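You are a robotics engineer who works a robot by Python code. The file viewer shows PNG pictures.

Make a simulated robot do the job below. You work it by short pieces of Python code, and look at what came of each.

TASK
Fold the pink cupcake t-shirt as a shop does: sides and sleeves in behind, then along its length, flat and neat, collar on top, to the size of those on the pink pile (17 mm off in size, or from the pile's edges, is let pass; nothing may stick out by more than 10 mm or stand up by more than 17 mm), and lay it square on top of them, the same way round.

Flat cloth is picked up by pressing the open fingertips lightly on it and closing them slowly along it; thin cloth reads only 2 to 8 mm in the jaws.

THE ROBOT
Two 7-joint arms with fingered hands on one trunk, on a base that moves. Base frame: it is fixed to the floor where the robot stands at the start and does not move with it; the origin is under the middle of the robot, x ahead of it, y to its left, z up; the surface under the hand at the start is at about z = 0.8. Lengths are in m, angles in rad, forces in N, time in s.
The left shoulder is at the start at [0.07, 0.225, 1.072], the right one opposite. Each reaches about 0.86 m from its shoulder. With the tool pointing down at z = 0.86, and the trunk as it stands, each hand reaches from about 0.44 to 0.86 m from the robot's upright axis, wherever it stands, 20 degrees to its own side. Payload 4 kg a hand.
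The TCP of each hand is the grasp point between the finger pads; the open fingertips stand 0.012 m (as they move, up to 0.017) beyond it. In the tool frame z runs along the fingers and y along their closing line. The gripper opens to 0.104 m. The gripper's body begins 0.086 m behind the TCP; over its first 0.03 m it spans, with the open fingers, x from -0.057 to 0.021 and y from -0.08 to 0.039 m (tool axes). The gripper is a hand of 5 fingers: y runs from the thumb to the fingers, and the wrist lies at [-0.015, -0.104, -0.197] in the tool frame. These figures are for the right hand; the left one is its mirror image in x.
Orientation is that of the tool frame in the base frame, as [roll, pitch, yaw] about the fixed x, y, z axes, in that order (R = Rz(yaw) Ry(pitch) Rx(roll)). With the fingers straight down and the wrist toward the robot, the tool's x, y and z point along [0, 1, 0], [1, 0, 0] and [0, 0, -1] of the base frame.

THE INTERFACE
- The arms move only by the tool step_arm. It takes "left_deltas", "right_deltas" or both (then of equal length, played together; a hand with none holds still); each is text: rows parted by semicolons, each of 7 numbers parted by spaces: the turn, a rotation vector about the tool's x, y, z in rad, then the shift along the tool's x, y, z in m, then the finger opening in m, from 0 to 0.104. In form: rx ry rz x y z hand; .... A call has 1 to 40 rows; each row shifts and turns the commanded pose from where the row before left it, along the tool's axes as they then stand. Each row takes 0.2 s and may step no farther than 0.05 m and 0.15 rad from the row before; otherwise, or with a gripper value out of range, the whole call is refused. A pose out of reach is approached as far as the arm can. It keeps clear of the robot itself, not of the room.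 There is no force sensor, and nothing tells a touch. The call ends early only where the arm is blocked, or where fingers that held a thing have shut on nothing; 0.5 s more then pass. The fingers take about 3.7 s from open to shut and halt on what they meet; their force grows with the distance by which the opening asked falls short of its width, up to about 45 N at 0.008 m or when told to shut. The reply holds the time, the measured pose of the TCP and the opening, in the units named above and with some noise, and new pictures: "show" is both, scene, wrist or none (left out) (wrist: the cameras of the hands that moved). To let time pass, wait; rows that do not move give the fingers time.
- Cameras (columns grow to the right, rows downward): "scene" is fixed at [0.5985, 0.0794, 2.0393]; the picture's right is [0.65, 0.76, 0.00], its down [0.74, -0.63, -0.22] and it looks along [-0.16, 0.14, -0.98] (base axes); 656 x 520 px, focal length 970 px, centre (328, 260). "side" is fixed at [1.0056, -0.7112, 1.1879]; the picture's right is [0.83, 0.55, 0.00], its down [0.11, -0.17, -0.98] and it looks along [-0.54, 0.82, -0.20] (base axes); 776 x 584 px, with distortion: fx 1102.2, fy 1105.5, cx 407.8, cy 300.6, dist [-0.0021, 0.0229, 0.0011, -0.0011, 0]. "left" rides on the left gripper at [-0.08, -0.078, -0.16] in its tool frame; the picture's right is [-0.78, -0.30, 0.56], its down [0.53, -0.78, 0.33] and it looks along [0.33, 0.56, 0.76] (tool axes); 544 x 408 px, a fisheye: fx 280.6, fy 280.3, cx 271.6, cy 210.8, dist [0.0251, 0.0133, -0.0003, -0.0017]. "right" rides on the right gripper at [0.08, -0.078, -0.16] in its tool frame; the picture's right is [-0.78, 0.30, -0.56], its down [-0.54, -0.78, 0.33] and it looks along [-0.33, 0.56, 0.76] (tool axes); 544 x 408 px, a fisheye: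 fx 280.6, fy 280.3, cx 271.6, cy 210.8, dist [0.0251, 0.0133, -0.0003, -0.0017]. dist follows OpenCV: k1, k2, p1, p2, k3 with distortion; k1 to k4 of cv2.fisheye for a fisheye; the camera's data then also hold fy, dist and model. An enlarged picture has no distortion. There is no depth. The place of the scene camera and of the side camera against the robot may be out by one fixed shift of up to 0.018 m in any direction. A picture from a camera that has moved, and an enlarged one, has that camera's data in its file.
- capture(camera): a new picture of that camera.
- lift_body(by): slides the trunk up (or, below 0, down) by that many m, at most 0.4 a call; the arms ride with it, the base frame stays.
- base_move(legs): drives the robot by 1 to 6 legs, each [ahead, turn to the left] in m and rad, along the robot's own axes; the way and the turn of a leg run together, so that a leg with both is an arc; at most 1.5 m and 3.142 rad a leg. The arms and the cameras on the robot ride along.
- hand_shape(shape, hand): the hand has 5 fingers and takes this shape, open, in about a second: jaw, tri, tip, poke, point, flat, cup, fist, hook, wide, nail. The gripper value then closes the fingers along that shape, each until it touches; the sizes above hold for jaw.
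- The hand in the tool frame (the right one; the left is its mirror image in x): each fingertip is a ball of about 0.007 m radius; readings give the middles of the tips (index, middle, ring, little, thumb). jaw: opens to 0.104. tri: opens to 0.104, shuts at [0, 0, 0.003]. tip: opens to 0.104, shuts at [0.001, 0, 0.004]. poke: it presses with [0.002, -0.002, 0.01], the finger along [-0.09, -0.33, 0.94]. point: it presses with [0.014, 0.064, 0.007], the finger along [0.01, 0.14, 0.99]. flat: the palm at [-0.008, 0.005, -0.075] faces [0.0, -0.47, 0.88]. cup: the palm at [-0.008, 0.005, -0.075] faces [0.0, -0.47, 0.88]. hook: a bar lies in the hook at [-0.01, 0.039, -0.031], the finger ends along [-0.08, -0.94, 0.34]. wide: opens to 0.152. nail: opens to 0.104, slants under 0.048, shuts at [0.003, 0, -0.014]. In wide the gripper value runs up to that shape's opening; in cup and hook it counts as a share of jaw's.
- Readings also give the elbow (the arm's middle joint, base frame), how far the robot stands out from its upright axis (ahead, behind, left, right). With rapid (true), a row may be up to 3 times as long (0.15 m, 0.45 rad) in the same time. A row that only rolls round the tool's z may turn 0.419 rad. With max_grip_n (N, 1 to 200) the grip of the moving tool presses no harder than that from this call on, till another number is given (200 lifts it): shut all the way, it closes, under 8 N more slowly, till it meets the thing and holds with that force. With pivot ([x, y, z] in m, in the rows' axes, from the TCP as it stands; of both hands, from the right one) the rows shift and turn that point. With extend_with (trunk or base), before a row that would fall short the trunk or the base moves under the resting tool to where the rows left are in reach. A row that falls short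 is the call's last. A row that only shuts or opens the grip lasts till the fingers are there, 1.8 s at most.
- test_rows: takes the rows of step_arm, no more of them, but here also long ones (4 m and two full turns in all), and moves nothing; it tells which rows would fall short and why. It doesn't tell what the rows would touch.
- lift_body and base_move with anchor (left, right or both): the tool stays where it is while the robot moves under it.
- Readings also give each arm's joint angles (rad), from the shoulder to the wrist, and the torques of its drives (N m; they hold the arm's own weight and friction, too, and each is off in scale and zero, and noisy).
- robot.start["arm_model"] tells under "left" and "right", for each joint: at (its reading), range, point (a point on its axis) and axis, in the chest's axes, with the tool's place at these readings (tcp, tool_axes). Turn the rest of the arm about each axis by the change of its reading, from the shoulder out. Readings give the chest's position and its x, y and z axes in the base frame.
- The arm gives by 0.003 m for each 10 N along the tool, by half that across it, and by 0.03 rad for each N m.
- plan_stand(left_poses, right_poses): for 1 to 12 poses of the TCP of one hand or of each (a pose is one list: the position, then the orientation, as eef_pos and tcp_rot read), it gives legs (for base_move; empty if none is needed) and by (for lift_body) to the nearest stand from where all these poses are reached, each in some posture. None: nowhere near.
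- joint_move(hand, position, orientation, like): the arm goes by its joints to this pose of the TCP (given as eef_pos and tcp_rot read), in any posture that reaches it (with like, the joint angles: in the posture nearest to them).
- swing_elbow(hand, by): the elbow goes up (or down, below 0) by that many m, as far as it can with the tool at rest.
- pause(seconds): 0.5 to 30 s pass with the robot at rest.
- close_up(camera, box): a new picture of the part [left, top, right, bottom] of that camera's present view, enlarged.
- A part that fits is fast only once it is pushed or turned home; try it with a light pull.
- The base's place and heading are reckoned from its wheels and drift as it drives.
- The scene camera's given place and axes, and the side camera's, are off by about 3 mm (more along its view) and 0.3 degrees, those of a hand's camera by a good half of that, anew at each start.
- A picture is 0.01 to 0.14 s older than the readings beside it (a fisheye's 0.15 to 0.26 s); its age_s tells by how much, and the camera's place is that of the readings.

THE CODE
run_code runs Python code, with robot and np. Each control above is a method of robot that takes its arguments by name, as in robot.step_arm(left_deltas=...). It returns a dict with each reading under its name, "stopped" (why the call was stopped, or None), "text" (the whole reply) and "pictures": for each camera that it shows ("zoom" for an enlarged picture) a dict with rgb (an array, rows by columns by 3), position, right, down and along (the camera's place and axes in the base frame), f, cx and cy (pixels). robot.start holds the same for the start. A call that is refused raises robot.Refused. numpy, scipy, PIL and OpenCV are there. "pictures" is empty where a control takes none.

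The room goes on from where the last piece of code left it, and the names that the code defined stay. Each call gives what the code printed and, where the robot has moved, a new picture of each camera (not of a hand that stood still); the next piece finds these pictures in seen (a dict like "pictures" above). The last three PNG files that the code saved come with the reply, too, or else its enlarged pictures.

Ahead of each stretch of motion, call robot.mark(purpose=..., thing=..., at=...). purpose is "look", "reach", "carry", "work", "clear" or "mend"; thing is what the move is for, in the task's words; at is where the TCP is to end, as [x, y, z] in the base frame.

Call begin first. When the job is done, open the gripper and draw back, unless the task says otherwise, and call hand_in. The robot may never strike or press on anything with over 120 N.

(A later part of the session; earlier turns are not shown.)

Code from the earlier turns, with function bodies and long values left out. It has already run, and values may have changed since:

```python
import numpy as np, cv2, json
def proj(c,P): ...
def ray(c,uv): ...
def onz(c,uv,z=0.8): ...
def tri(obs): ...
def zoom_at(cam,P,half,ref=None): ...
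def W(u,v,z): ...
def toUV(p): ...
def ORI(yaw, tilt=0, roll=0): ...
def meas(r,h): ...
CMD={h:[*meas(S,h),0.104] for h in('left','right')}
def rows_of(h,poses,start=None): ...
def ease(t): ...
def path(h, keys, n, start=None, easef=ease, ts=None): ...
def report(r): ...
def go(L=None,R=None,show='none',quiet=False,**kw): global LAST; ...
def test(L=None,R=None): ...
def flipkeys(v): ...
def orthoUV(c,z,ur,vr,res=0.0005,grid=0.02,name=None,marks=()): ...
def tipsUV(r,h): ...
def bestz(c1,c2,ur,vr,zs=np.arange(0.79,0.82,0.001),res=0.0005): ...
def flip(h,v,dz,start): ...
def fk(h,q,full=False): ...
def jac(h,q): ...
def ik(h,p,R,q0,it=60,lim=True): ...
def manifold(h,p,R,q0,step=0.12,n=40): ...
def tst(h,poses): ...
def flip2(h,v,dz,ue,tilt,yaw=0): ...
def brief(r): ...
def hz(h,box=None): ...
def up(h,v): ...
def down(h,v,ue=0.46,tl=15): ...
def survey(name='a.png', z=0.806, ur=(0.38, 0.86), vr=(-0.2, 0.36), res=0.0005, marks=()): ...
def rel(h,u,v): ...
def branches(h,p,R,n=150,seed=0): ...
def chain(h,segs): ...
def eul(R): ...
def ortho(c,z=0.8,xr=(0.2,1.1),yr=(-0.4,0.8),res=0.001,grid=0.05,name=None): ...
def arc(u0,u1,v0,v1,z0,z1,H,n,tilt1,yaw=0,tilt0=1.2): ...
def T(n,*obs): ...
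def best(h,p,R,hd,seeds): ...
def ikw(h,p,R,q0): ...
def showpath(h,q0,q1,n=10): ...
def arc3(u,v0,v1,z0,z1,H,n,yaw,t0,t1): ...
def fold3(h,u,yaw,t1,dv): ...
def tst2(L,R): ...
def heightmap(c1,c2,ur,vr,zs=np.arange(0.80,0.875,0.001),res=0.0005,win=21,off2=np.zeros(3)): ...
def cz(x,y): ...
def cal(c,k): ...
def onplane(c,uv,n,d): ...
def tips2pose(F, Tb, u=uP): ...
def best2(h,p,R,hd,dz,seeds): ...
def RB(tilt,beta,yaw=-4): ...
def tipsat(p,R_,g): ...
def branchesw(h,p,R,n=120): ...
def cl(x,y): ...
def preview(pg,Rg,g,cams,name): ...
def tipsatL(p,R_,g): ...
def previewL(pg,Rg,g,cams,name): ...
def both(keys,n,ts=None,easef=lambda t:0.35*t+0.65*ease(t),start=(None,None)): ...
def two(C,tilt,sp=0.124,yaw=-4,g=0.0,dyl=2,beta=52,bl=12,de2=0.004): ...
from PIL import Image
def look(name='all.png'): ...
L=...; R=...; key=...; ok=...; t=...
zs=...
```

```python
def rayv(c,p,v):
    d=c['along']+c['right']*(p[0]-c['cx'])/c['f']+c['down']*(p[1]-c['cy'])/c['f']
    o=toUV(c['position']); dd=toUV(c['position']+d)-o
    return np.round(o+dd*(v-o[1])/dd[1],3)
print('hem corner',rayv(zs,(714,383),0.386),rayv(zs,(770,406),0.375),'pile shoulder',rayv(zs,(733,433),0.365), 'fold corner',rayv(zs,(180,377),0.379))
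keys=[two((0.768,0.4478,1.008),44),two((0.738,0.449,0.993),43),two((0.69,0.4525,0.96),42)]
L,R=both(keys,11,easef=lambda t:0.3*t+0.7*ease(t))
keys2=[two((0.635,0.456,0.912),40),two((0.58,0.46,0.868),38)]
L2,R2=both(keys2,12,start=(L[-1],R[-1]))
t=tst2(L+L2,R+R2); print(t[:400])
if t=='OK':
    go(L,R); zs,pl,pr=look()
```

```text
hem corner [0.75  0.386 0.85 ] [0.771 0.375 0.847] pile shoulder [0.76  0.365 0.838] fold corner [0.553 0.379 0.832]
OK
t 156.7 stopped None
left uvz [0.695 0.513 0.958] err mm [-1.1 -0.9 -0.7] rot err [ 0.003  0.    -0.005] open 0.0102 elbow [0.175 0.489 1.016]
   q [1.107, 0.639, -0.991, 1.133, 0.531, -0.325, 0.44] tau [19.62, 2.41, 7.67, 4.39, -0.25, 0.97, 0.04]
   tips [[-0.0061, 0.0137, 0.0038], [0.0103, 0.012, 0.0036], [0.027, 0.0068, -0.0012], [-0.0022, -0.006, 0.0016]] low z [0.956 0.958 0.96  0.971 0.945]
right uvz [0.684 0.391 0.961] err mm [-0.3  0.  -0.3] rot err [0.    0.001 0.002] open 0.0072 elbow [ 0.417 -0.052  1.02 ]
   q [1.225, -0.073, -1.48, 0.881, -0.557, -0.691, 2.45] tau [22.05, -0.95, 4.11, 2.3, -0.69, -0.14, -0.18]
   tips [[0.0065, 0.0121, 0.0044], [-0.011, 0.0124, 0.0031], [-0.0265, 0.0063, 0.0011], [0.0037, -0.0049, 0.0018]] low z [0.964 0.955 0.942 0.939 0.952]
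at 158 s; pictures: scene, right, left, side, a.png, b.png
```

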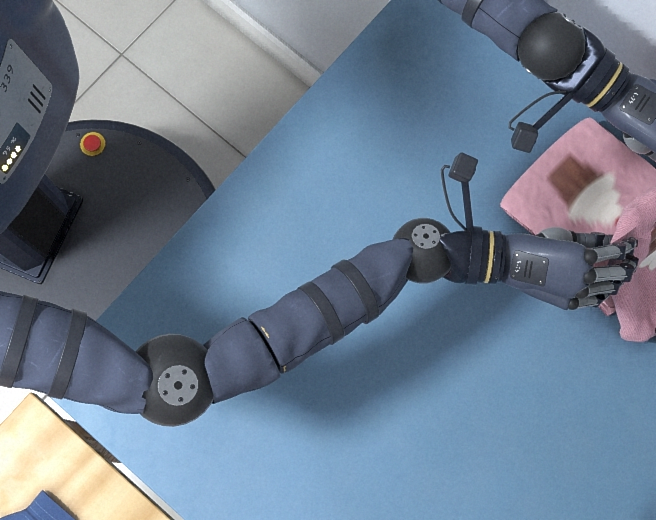

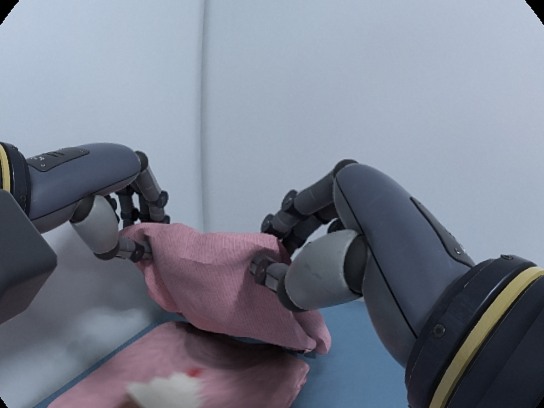

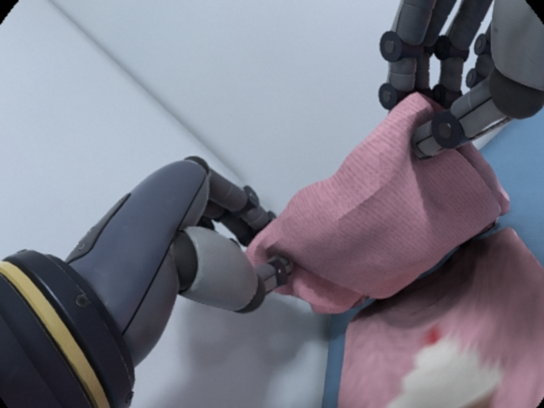

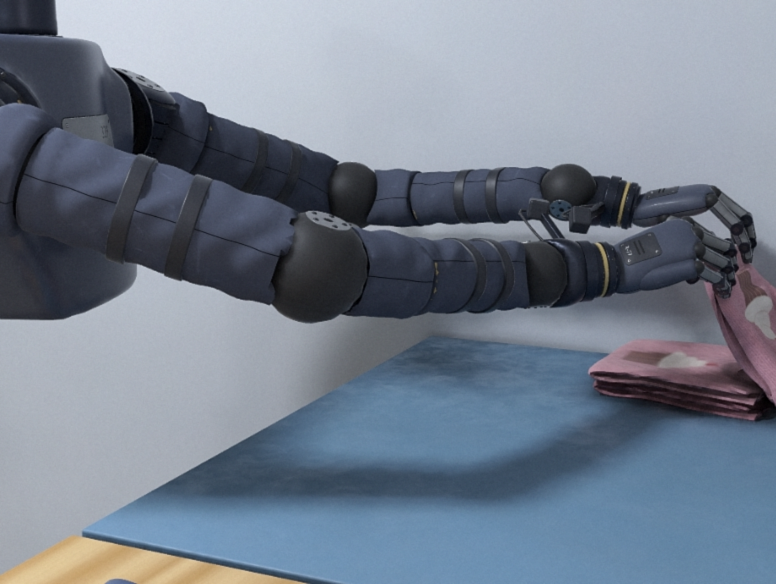

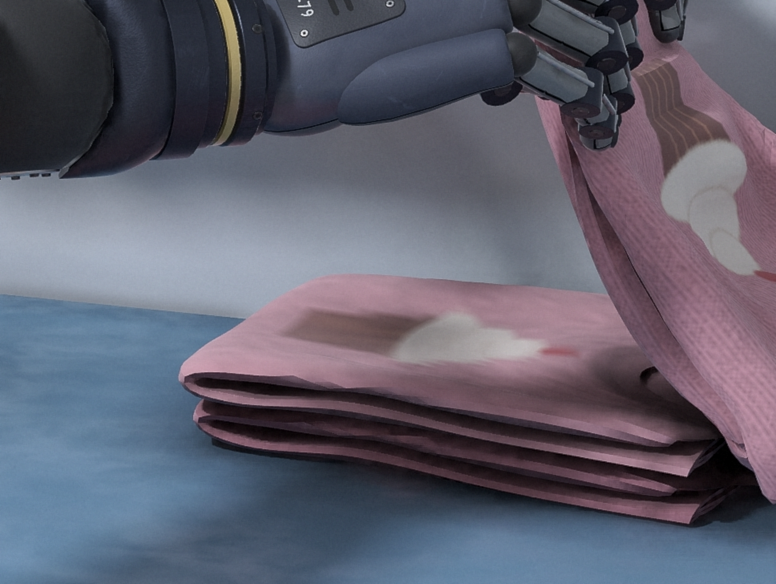

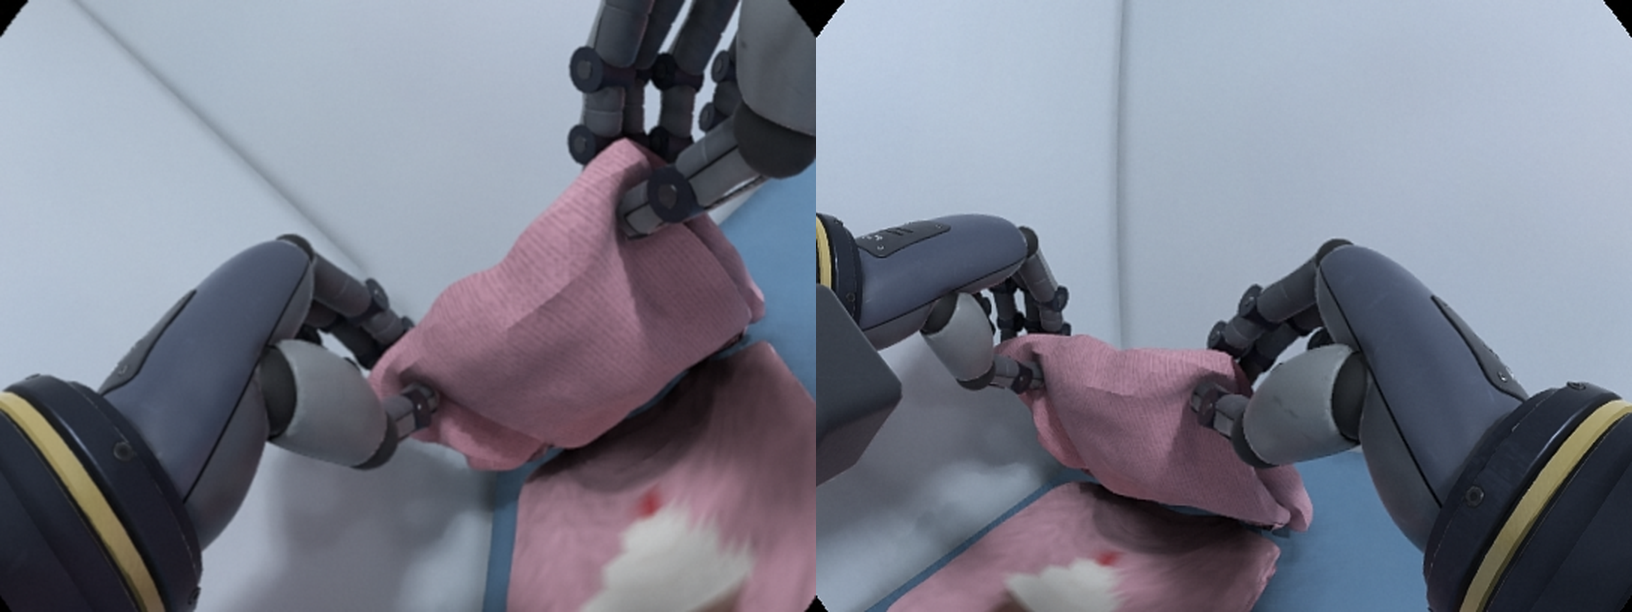

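```python
zc=robot.close_up(camera='scene',box=[476,110,656,350])['pictures']['zoom']
zl=robot.close_up(camera='left',box=[270,130,544,408])['pictures']['zoom']
zr=robot.close_up(camera='right',box=[90,200,370,408])['pictures']['zoom']
orthoUV(cal(zc,'scene'),0.835,(0.52,0.82),(0.30,0.60),0.0004,name='a.png')
a=orthoUV(zl,0.835,(0.60,0.86),(0.30,0.60),0.0004); b=orthoUV(zr,0.835,(0.60,0.86),(0.30,0.60),0.0004)
Image.fromarray(np.hstack([a,b])).save('b.png')
im=Image.new('RGB',(1632,816)); im.paste(Image.fromarray(zl['rgb']).resize((816,816),Image.LANCZOS),(0,0)); im.paste(Image.fromarray(zr['rgb']).resize((816,816),Image.LANCZOS),(816,0)); im.save('c.png')
```

```text
at 158 s; pictures: a.png, b.png, c.png
```

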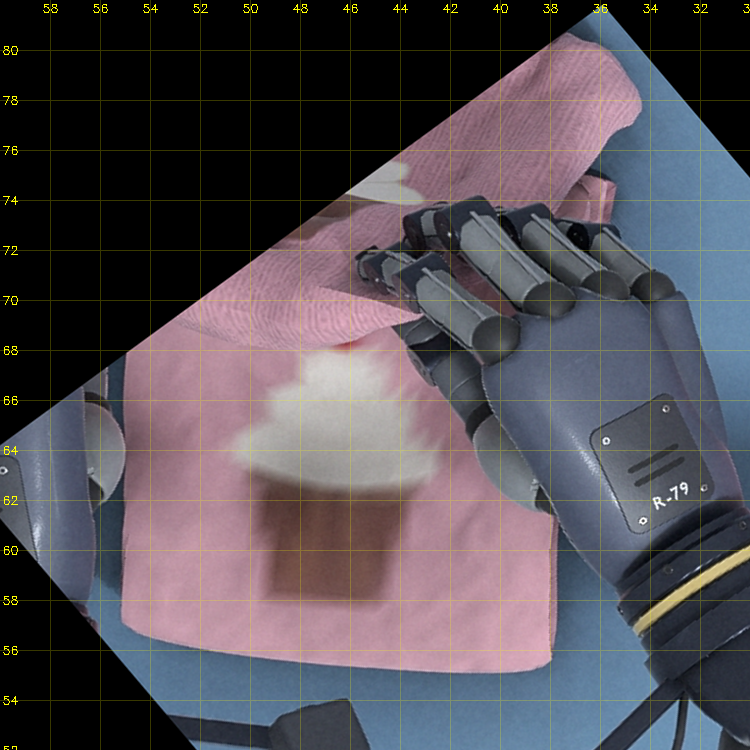

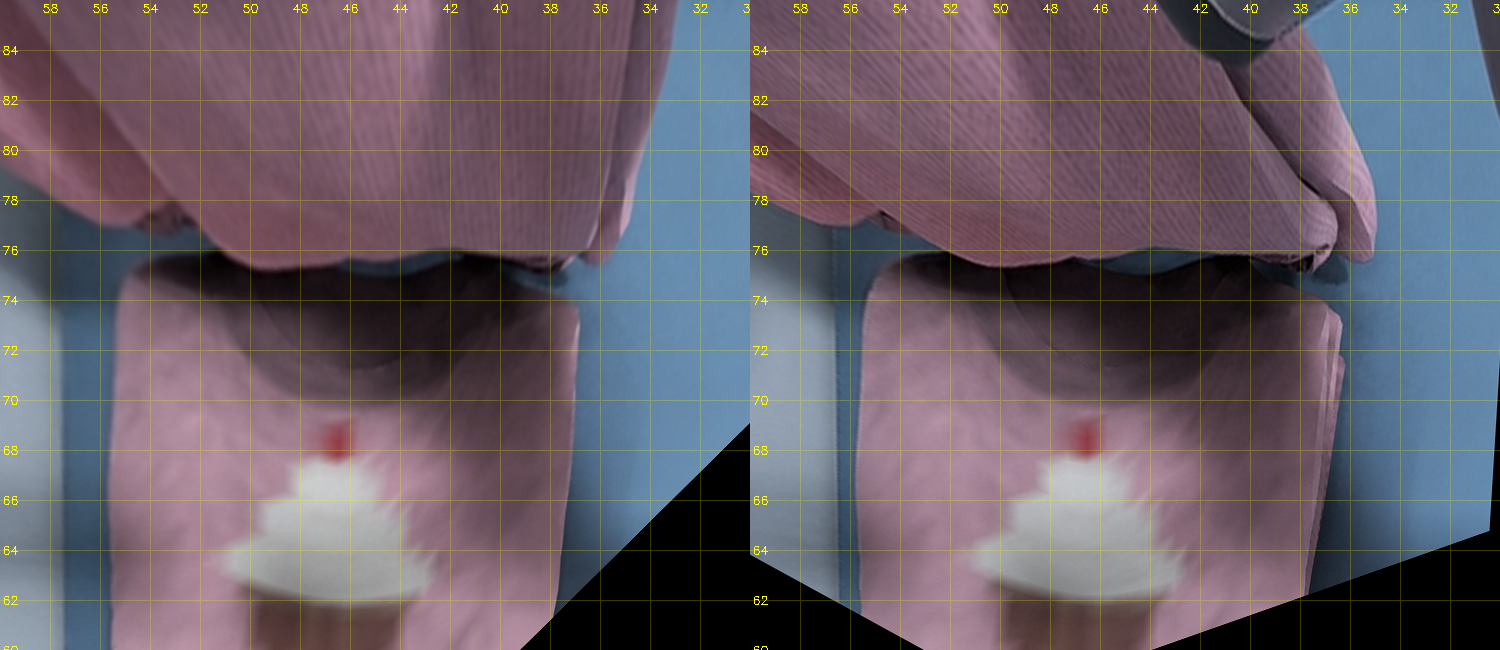

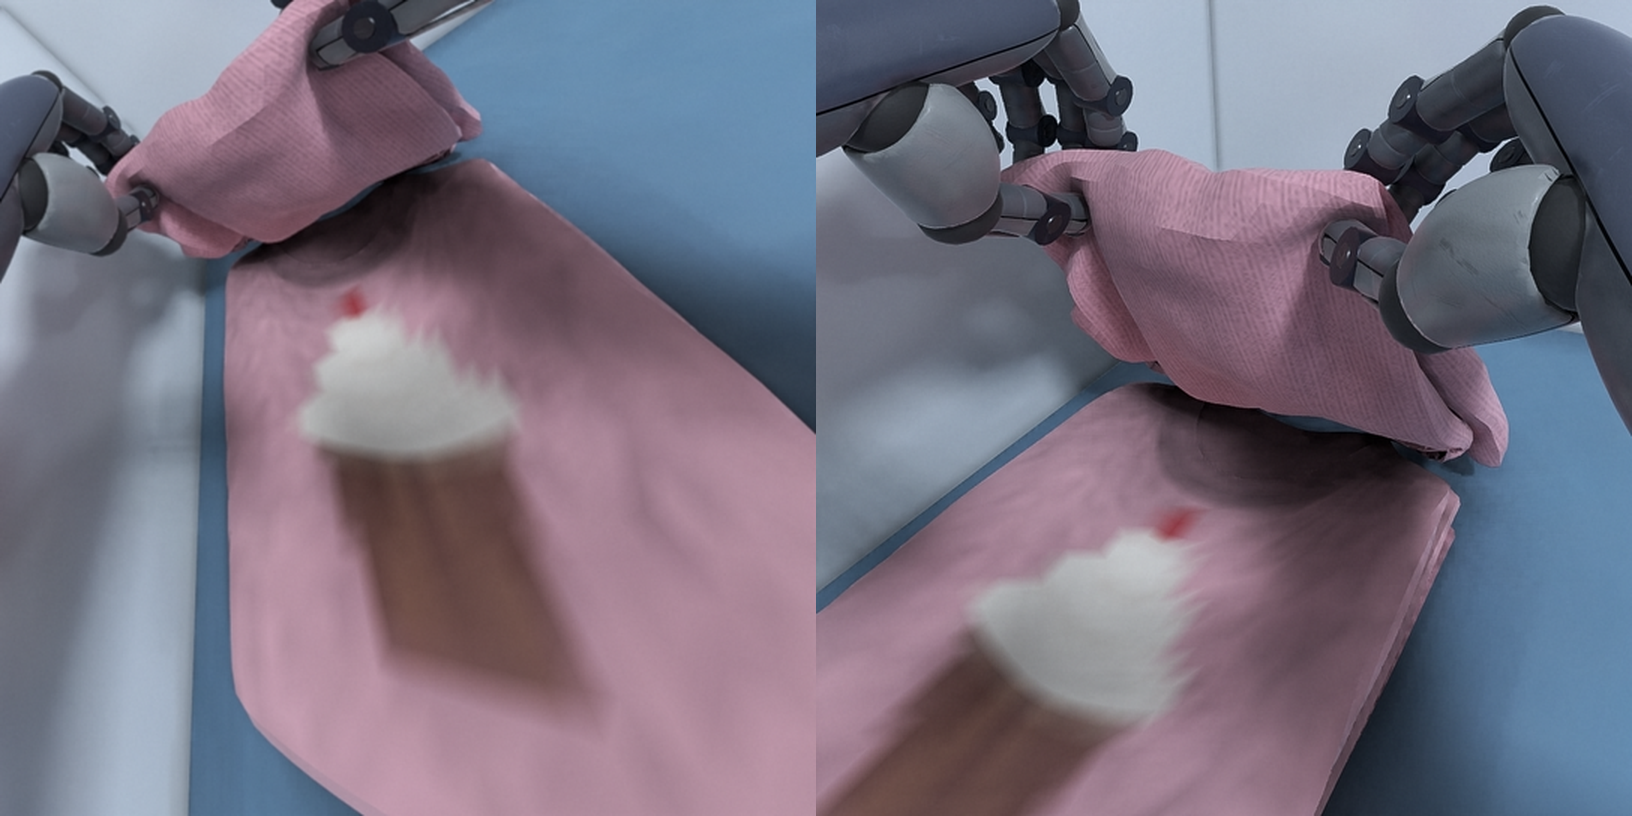

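```python
keys2=[two((0.635,0.4595,0.917),40),two((0.586,0.463,0.873),38)]
L2,R2=both(keys2,13)
t=tst2(L2,R2); print(t[:400])
if t=='OK':
    go(L2,R2); zs,pl,pr=look()
    zc=robot.close_up(camera='scene',box=[476,110,656,350])['pictures']['zoom']
    orthoUV(cal(zc,'scene'),0.86,(0.52,0.82),(0.30,0.60),0.0004,name='c.png')
```

```text
OK
t 161.1 stopped None
left uvz [0.591 0.524 0.871] err mm [-0.9 -1.1 -0. ] rot err [ 0.008  0.001 -0.002] open 0.0102 elbow [0.077 0.514 0.97 ]
   q [0.747, 0.85, -0.819, 1.464, 0.36, -0.347, 0.56] tau [15.76, 6.49, 7.43, 4.23, -0.13, 0.79, -0.05]
   tips [[-0.0061, 0.0137, 0.0038], [0.0103, 0.012, 0.0036], [0.027, 0.0068, -0.0012], [-0.0022, -0.006, 0.0016]] low z [0.869 0.871 0.874 0.885 0.859]
right uvz [0.581 0.401 0.875] err mm [ 0.3 -0.2  0. ] rot err [0.002 0.    0.005] open 0.0069 elbow [ 0.39  -0.055  0.964]
   q [1.044, -0.091, -1.553, 1.077, -0.613, -0.93, 2.463] tau [18.76, -3.31, 3.62, 3.54, -0.93, -0.14, -0.09]
   tips [[0.0065, 0.0121, 0.0044], [-0.011, 0.0124, 0.0031], [-0.0265, 0.0063, 0.0011], [0.0037, -0.0049, 0.0018]] low z [0.877 0.867 0.854 0.851 0.866]
at 161 s; pictures: scene, right, left, side, a.png, b.png, c.png
```

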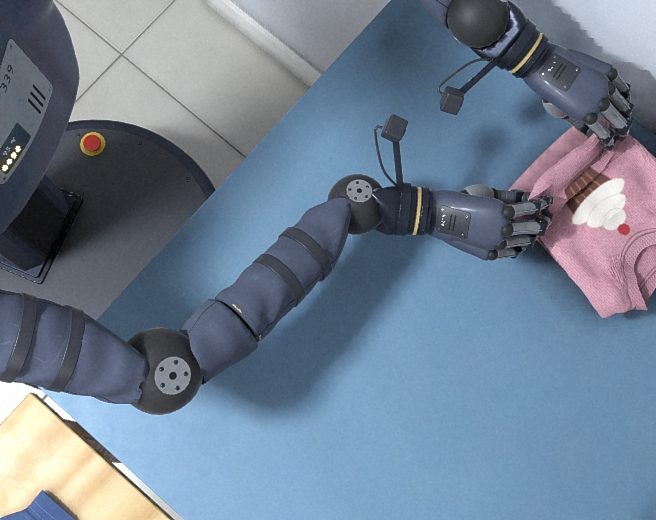

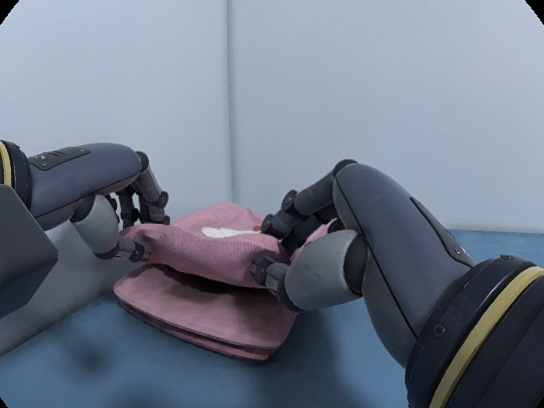

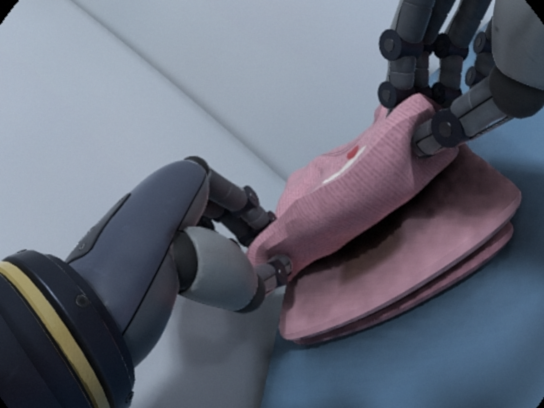

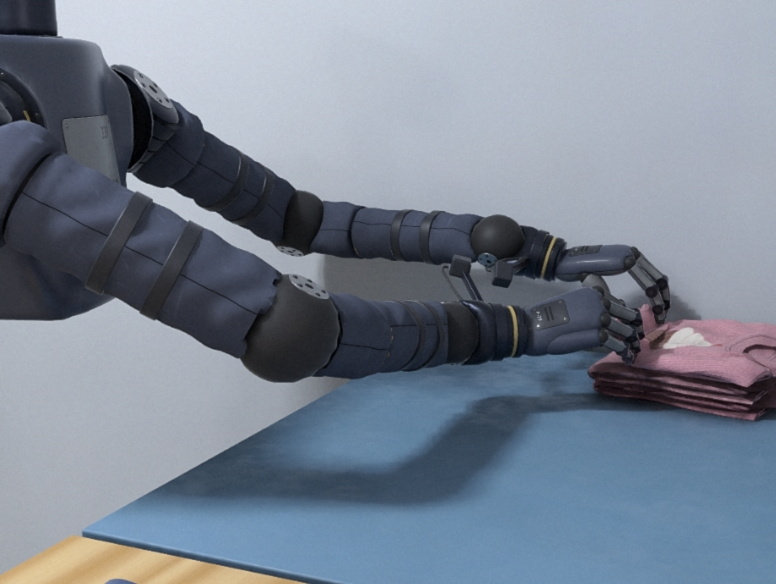

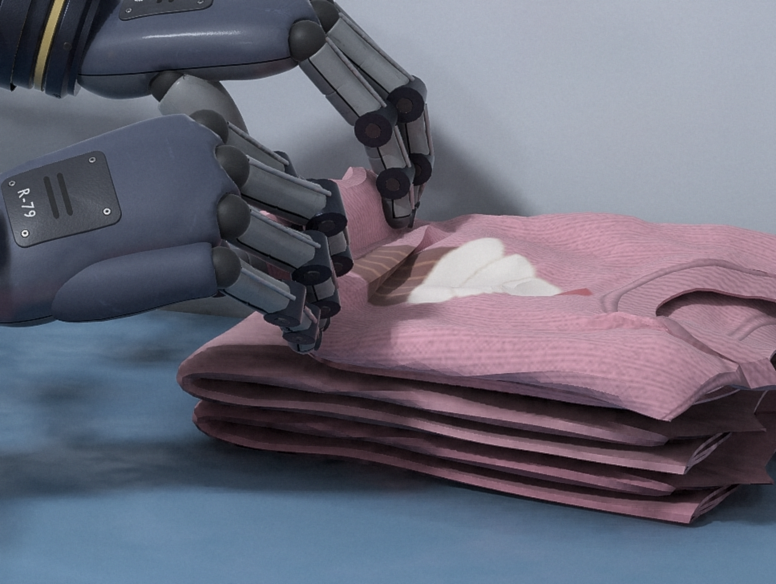

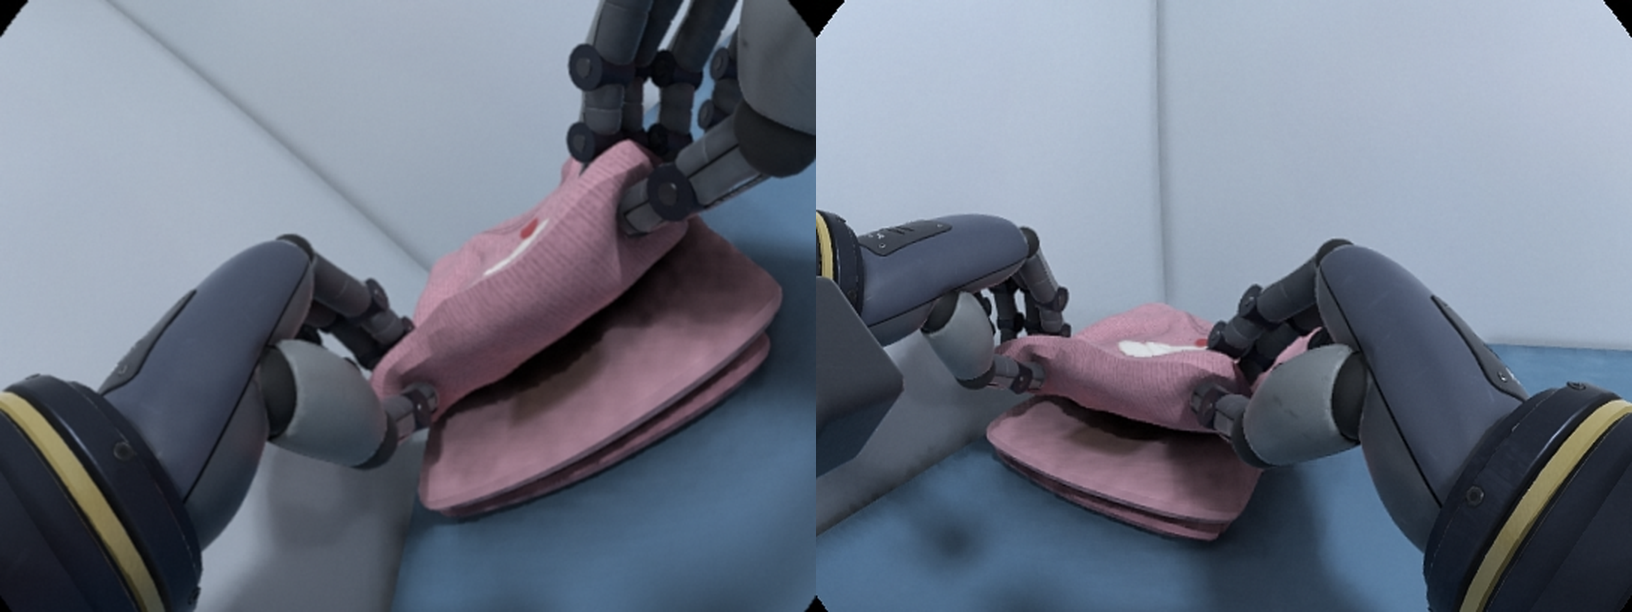

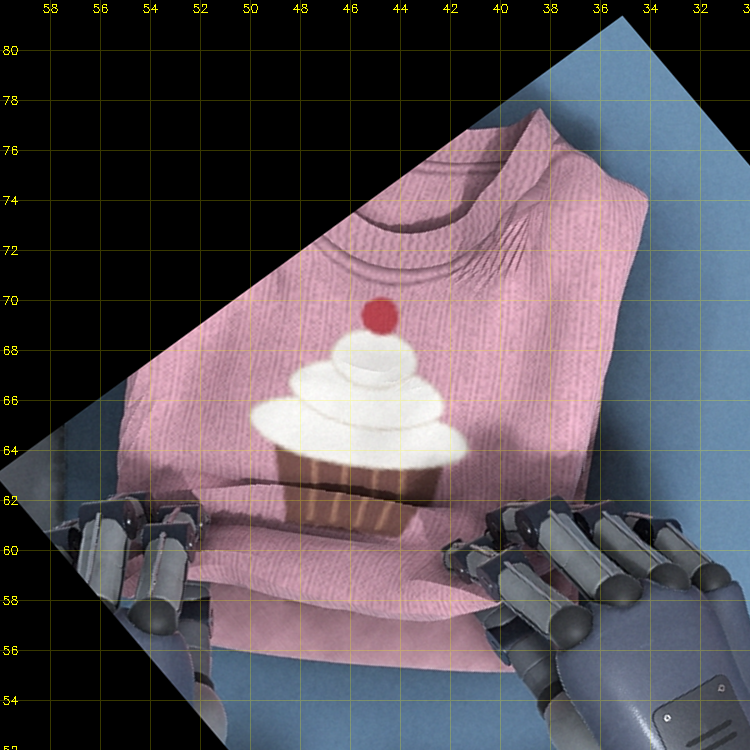

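```python
zs2=robot.close_up(camera='side',box=[656,310,776,430])['pictures']['zoom']; Image.fromarray(zs2['rgb']).resize((1552,1168),Image.LANCZOS).save('a.png')
zc=robot.close_up(camera='scene',box=[496,110,656,330])['pictures']['zoom']; print(zc['rgb'].shape); Image.fromarray(zc['rgb']).resize((1312,1040),Image.LANCZOS).save('b.png')
zl=robot.close_up(camera='left',box=[230,80,470,320])['pictures']['zoom']
zr=robot.close_up(camera='right',box=[100,150,340,370])['pictures']['zoom']
im=Image.new('RGB',(1632,816)); im.paste(Image.fromarray(zl['rgb']).resize((816,816),Image.LANCZOS),(0,0)); im.paste(Image.fromarray(zr['rgb']).resize((816,816),Image.LANCZOS),(816,0)); im.save('c.png')
```

```text
(520, 656, 3)
at 161 s; pictures: a.png, b.png, c.png
```

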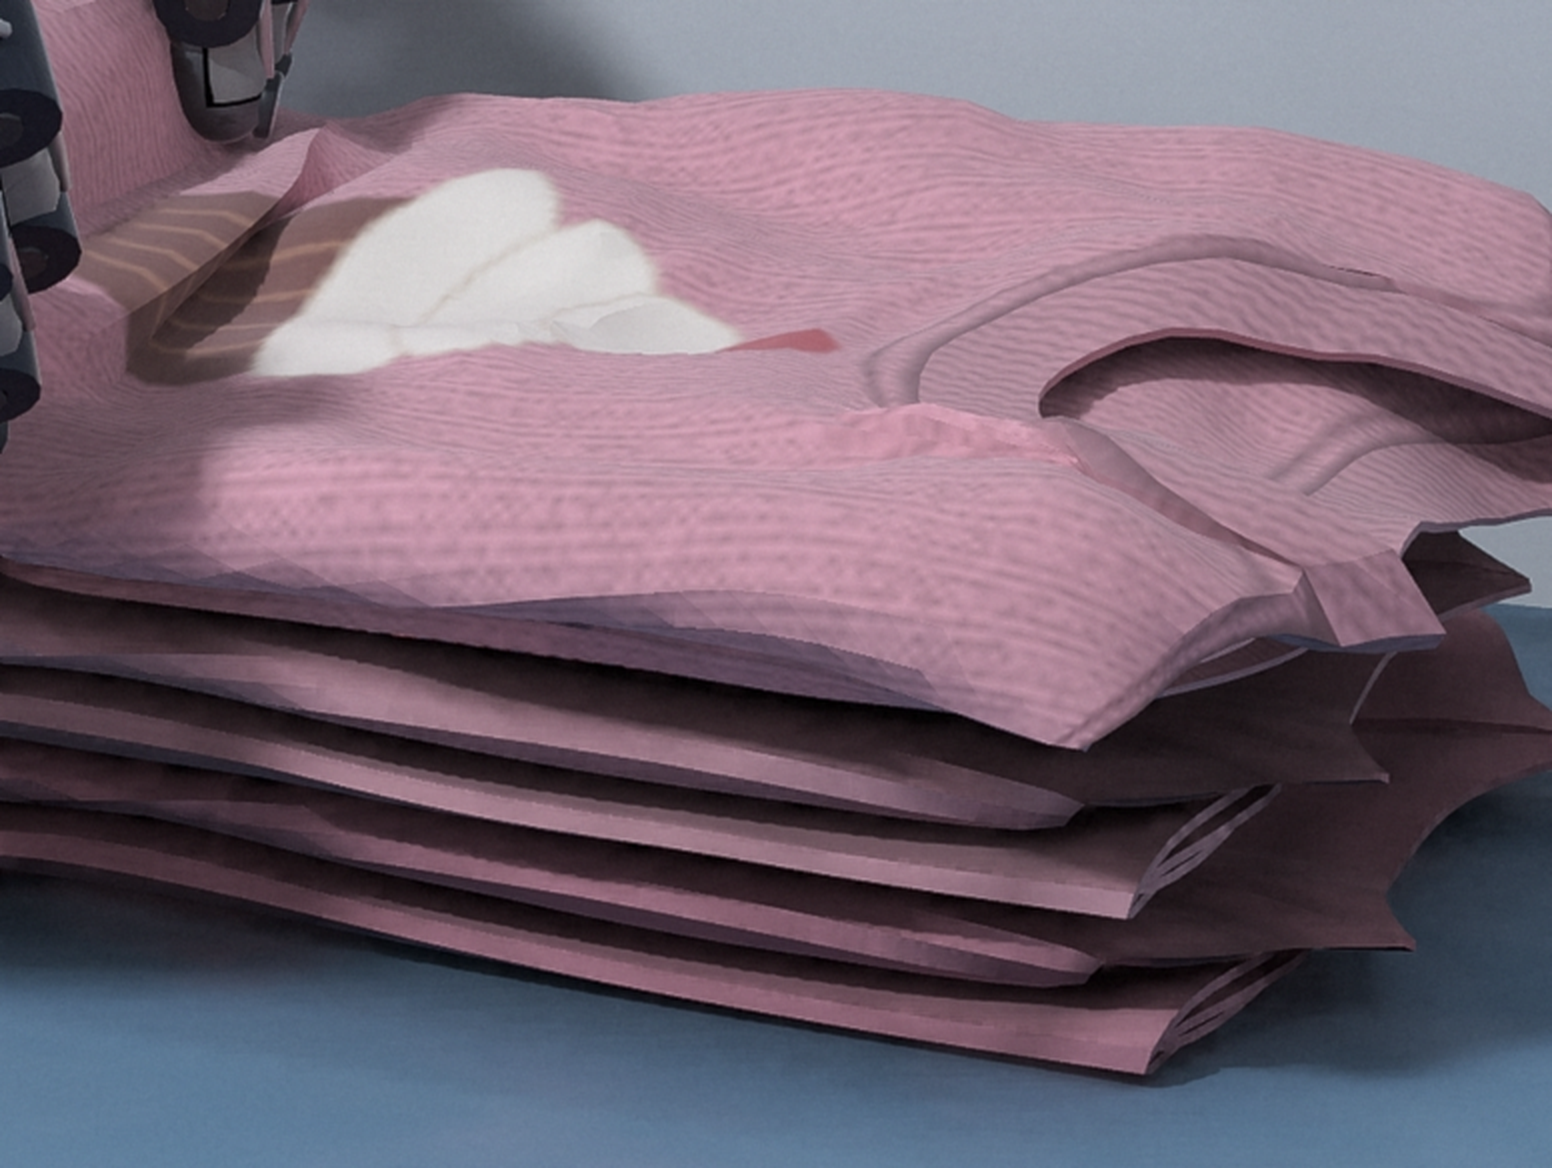

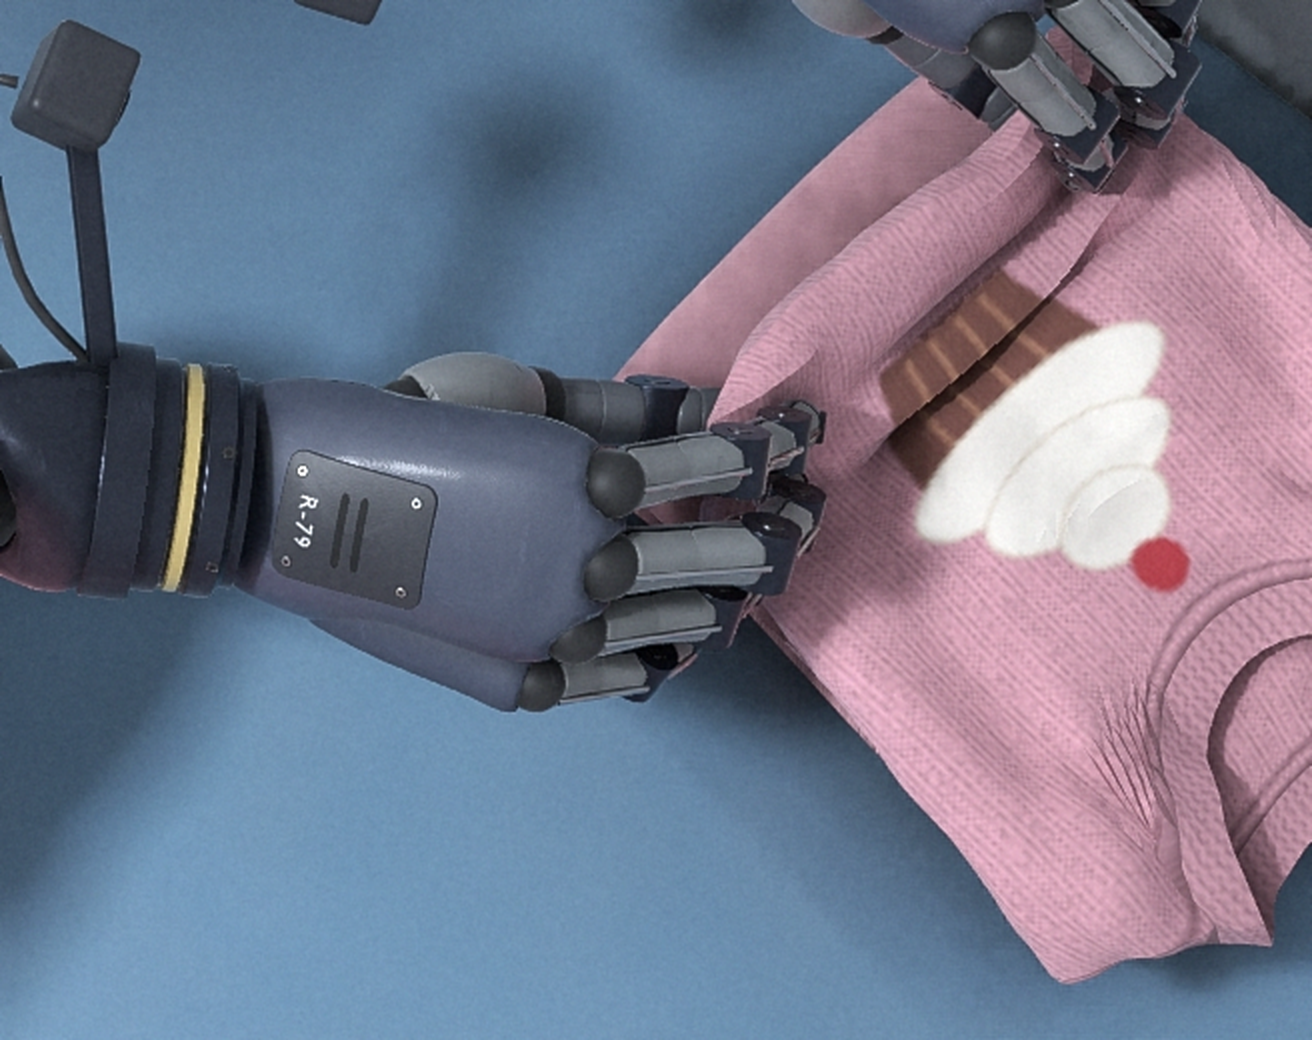

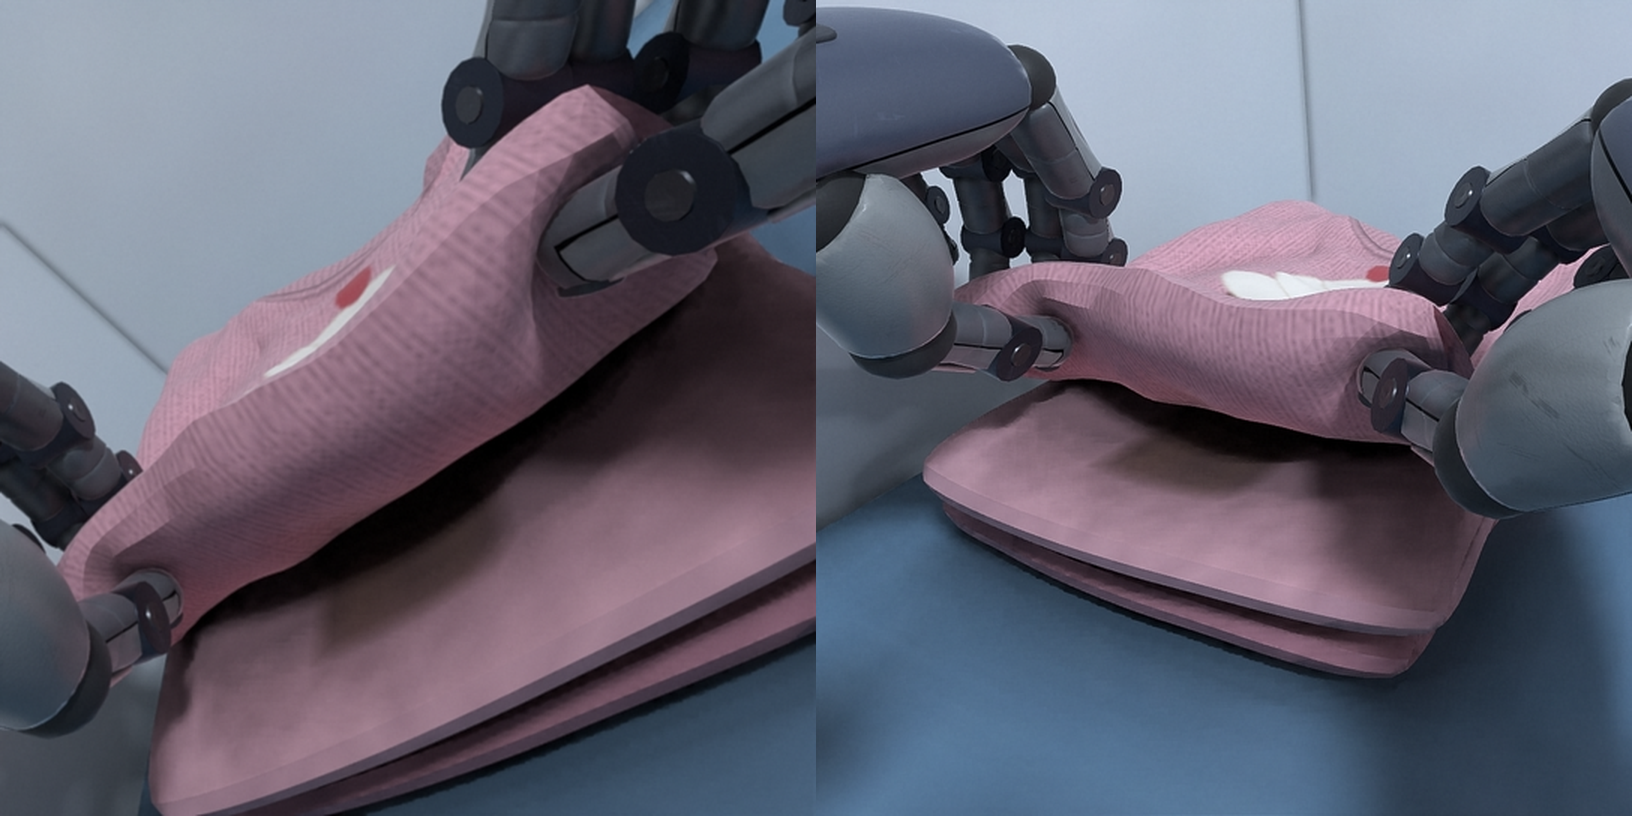

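```python
S=cal(zs2,'side'); C=cal(zc,'scene')
def TT(n,s,c): return toUV(T(n,(S,(s[0]/2,s[1]/2)),(C,(c[0]/2,c[1]/2))))
TT('shoulder R',(1086,750),(1065,983))
TT('collar tip R',(1445,640),(1272,945))
TT('collar base R',(1340,645),(1215,943))
TT('cherry',(790,340),(1160,563))
TT('cream L',(510,170),(1155,325))
TT('cream R',(255,370),(925,535))
TT('neck front',(1040,410),(1235,680))
TT('wrinkle L',(320,130),(1095,245))
TT('wrinkle R',(150,335),(905,425))
for n,p,v in [('pile sh',(1080,805),0.362),('pile hem',(1130,915),0.356),('pile collar',(1388,778),0.401),('pile2 sh',(1100,965),0.362),('pile2 hem',(1148,1072),0.356),('my hem?',(1165,697),0.37),('left top',(860,92),0.53),('left top2',(1260,130),0.52),('left top3',(1530,195),0.52)]:
    print(n,rayv(S,(p[0]/2,p[1]/2),v))
```

```text
shoulder R [0.742 0.346 0.846] [[8.4, -0.6], [-3.3, -1.7]]
collar tip R [0.776 0.387 0.852] [[9.8, -0.9], [-3.9, -2.0]]
collar base R [0.765 0.377 0.852] [[7.0, -0.5], [-2.8, -1.4]]
cherry [0.692 0.446 0.865] [[4.4, -0.2], [-1.9, -0.9]]
cream L [0.651 0.494 0.872] [[8.6, -0.5], [-3.8, -1.7]]
cream R [0.637 0.412 0.864] [[17.2, -0.8], [-7.2, -3.3]]
neck front [0.725 0.434 0.863] [[10.9, -0.9], [-4.5, -2.2]]
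wrinkle L [0.625 0.501 0.873] [[8.4, -0.4], [-3.8, -1.7]]
wrinkle R [0.618 0.434 0.861] [[6.4, -0.2], [-2.8, -1.2]]
pile sh [0.738 0.362 0.834]
pile hem [0.745 0.356 0.824]
pile collar [0.768 0.401 0.831]
pile2 sh [0.741 0.362 0.816]
pile2 hem [0.748 0.356 0.806]
my hem? [0.746 0.37  0.846]
left top [0.686 0.53  0.878]
left top2 [0.737 0.52  0.88 ]
left top3 [0.77  0.52  0.874]
at 161 s; pictures: none, as the robot has not moved
```

```python
L,R=both([two((0.575,0.465,0.873),38,yaw=3)],7,easef=ease)
t=tst2(L,R); print(t[:400])
def look2(z=0.86):
    zs=robot.close_up(camera='side',box=[576,290,776,440])['pictures']['zoom']
    Image.fromarray(zs['rgb']).resize((1552,1168),Image.LANCZOS).save('a.png')
    zc=robot.close_up(camera='scene',box=[486,100,656,330])['pictures']['zoom']
    orthoUV(cal(zc,'scene'),z,(0.52,0.82),(0.30,0.60),0.0004,name='b.png')
    return cal(zs,'side'),cal(zc,'scene')
if t=='OK':
    go(L,R); S,C=look2()
```

```text
OK
t 163.0 stopped None
left uvz [0.572 0.526 0.872] err mm [-0.8 -1.3  0.2] rot err [ 0.004 -0.003 -0.002] open 0.0102 elbow [0.063 0.5   0.943]
   q [0.607, 0.808, -0.648, 1.576, 0.157, -0.511, 0.668] tau [15.02, 7.02, 7.5, 4.98, -0.37, 0.74, -0.06]
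   tips [[-0.0061, 0.0137, 0.0038], [0.0103, 0.012, 0.0036], [0.027, 0.0068, -0.0012], [-0.0018, -0.0062, 0.0015]] low z [0.869 0.871 0.874 0.885 0.859]
right uvz [0.578 0.403 0.875] err mm [ 0.4 -0.3  0.7] rot err [ 0.002 -0.001  0.   ] open 0.0069 elbow [ 0.402 -0.07   0.972]
   q [1.075, -0.037, -1.587, 1.107, -0.634, -0.799, 2.52] tau [19.01, -1.56, 4.08, 3.14, -0.68, -0.27, -0.16]
   tips [[0.0065, 0.0121, 0.0044], [-0.0111, 0.0106, 0.0044], [-0.0265, 0.0063, 0.0011], [0.0037, -0.0049, 0.0018]] low z [0.878 0.866 0.855 0.851 0.867]
at 165 s; pictures: scene, right, left, side, a.png, b.png
```

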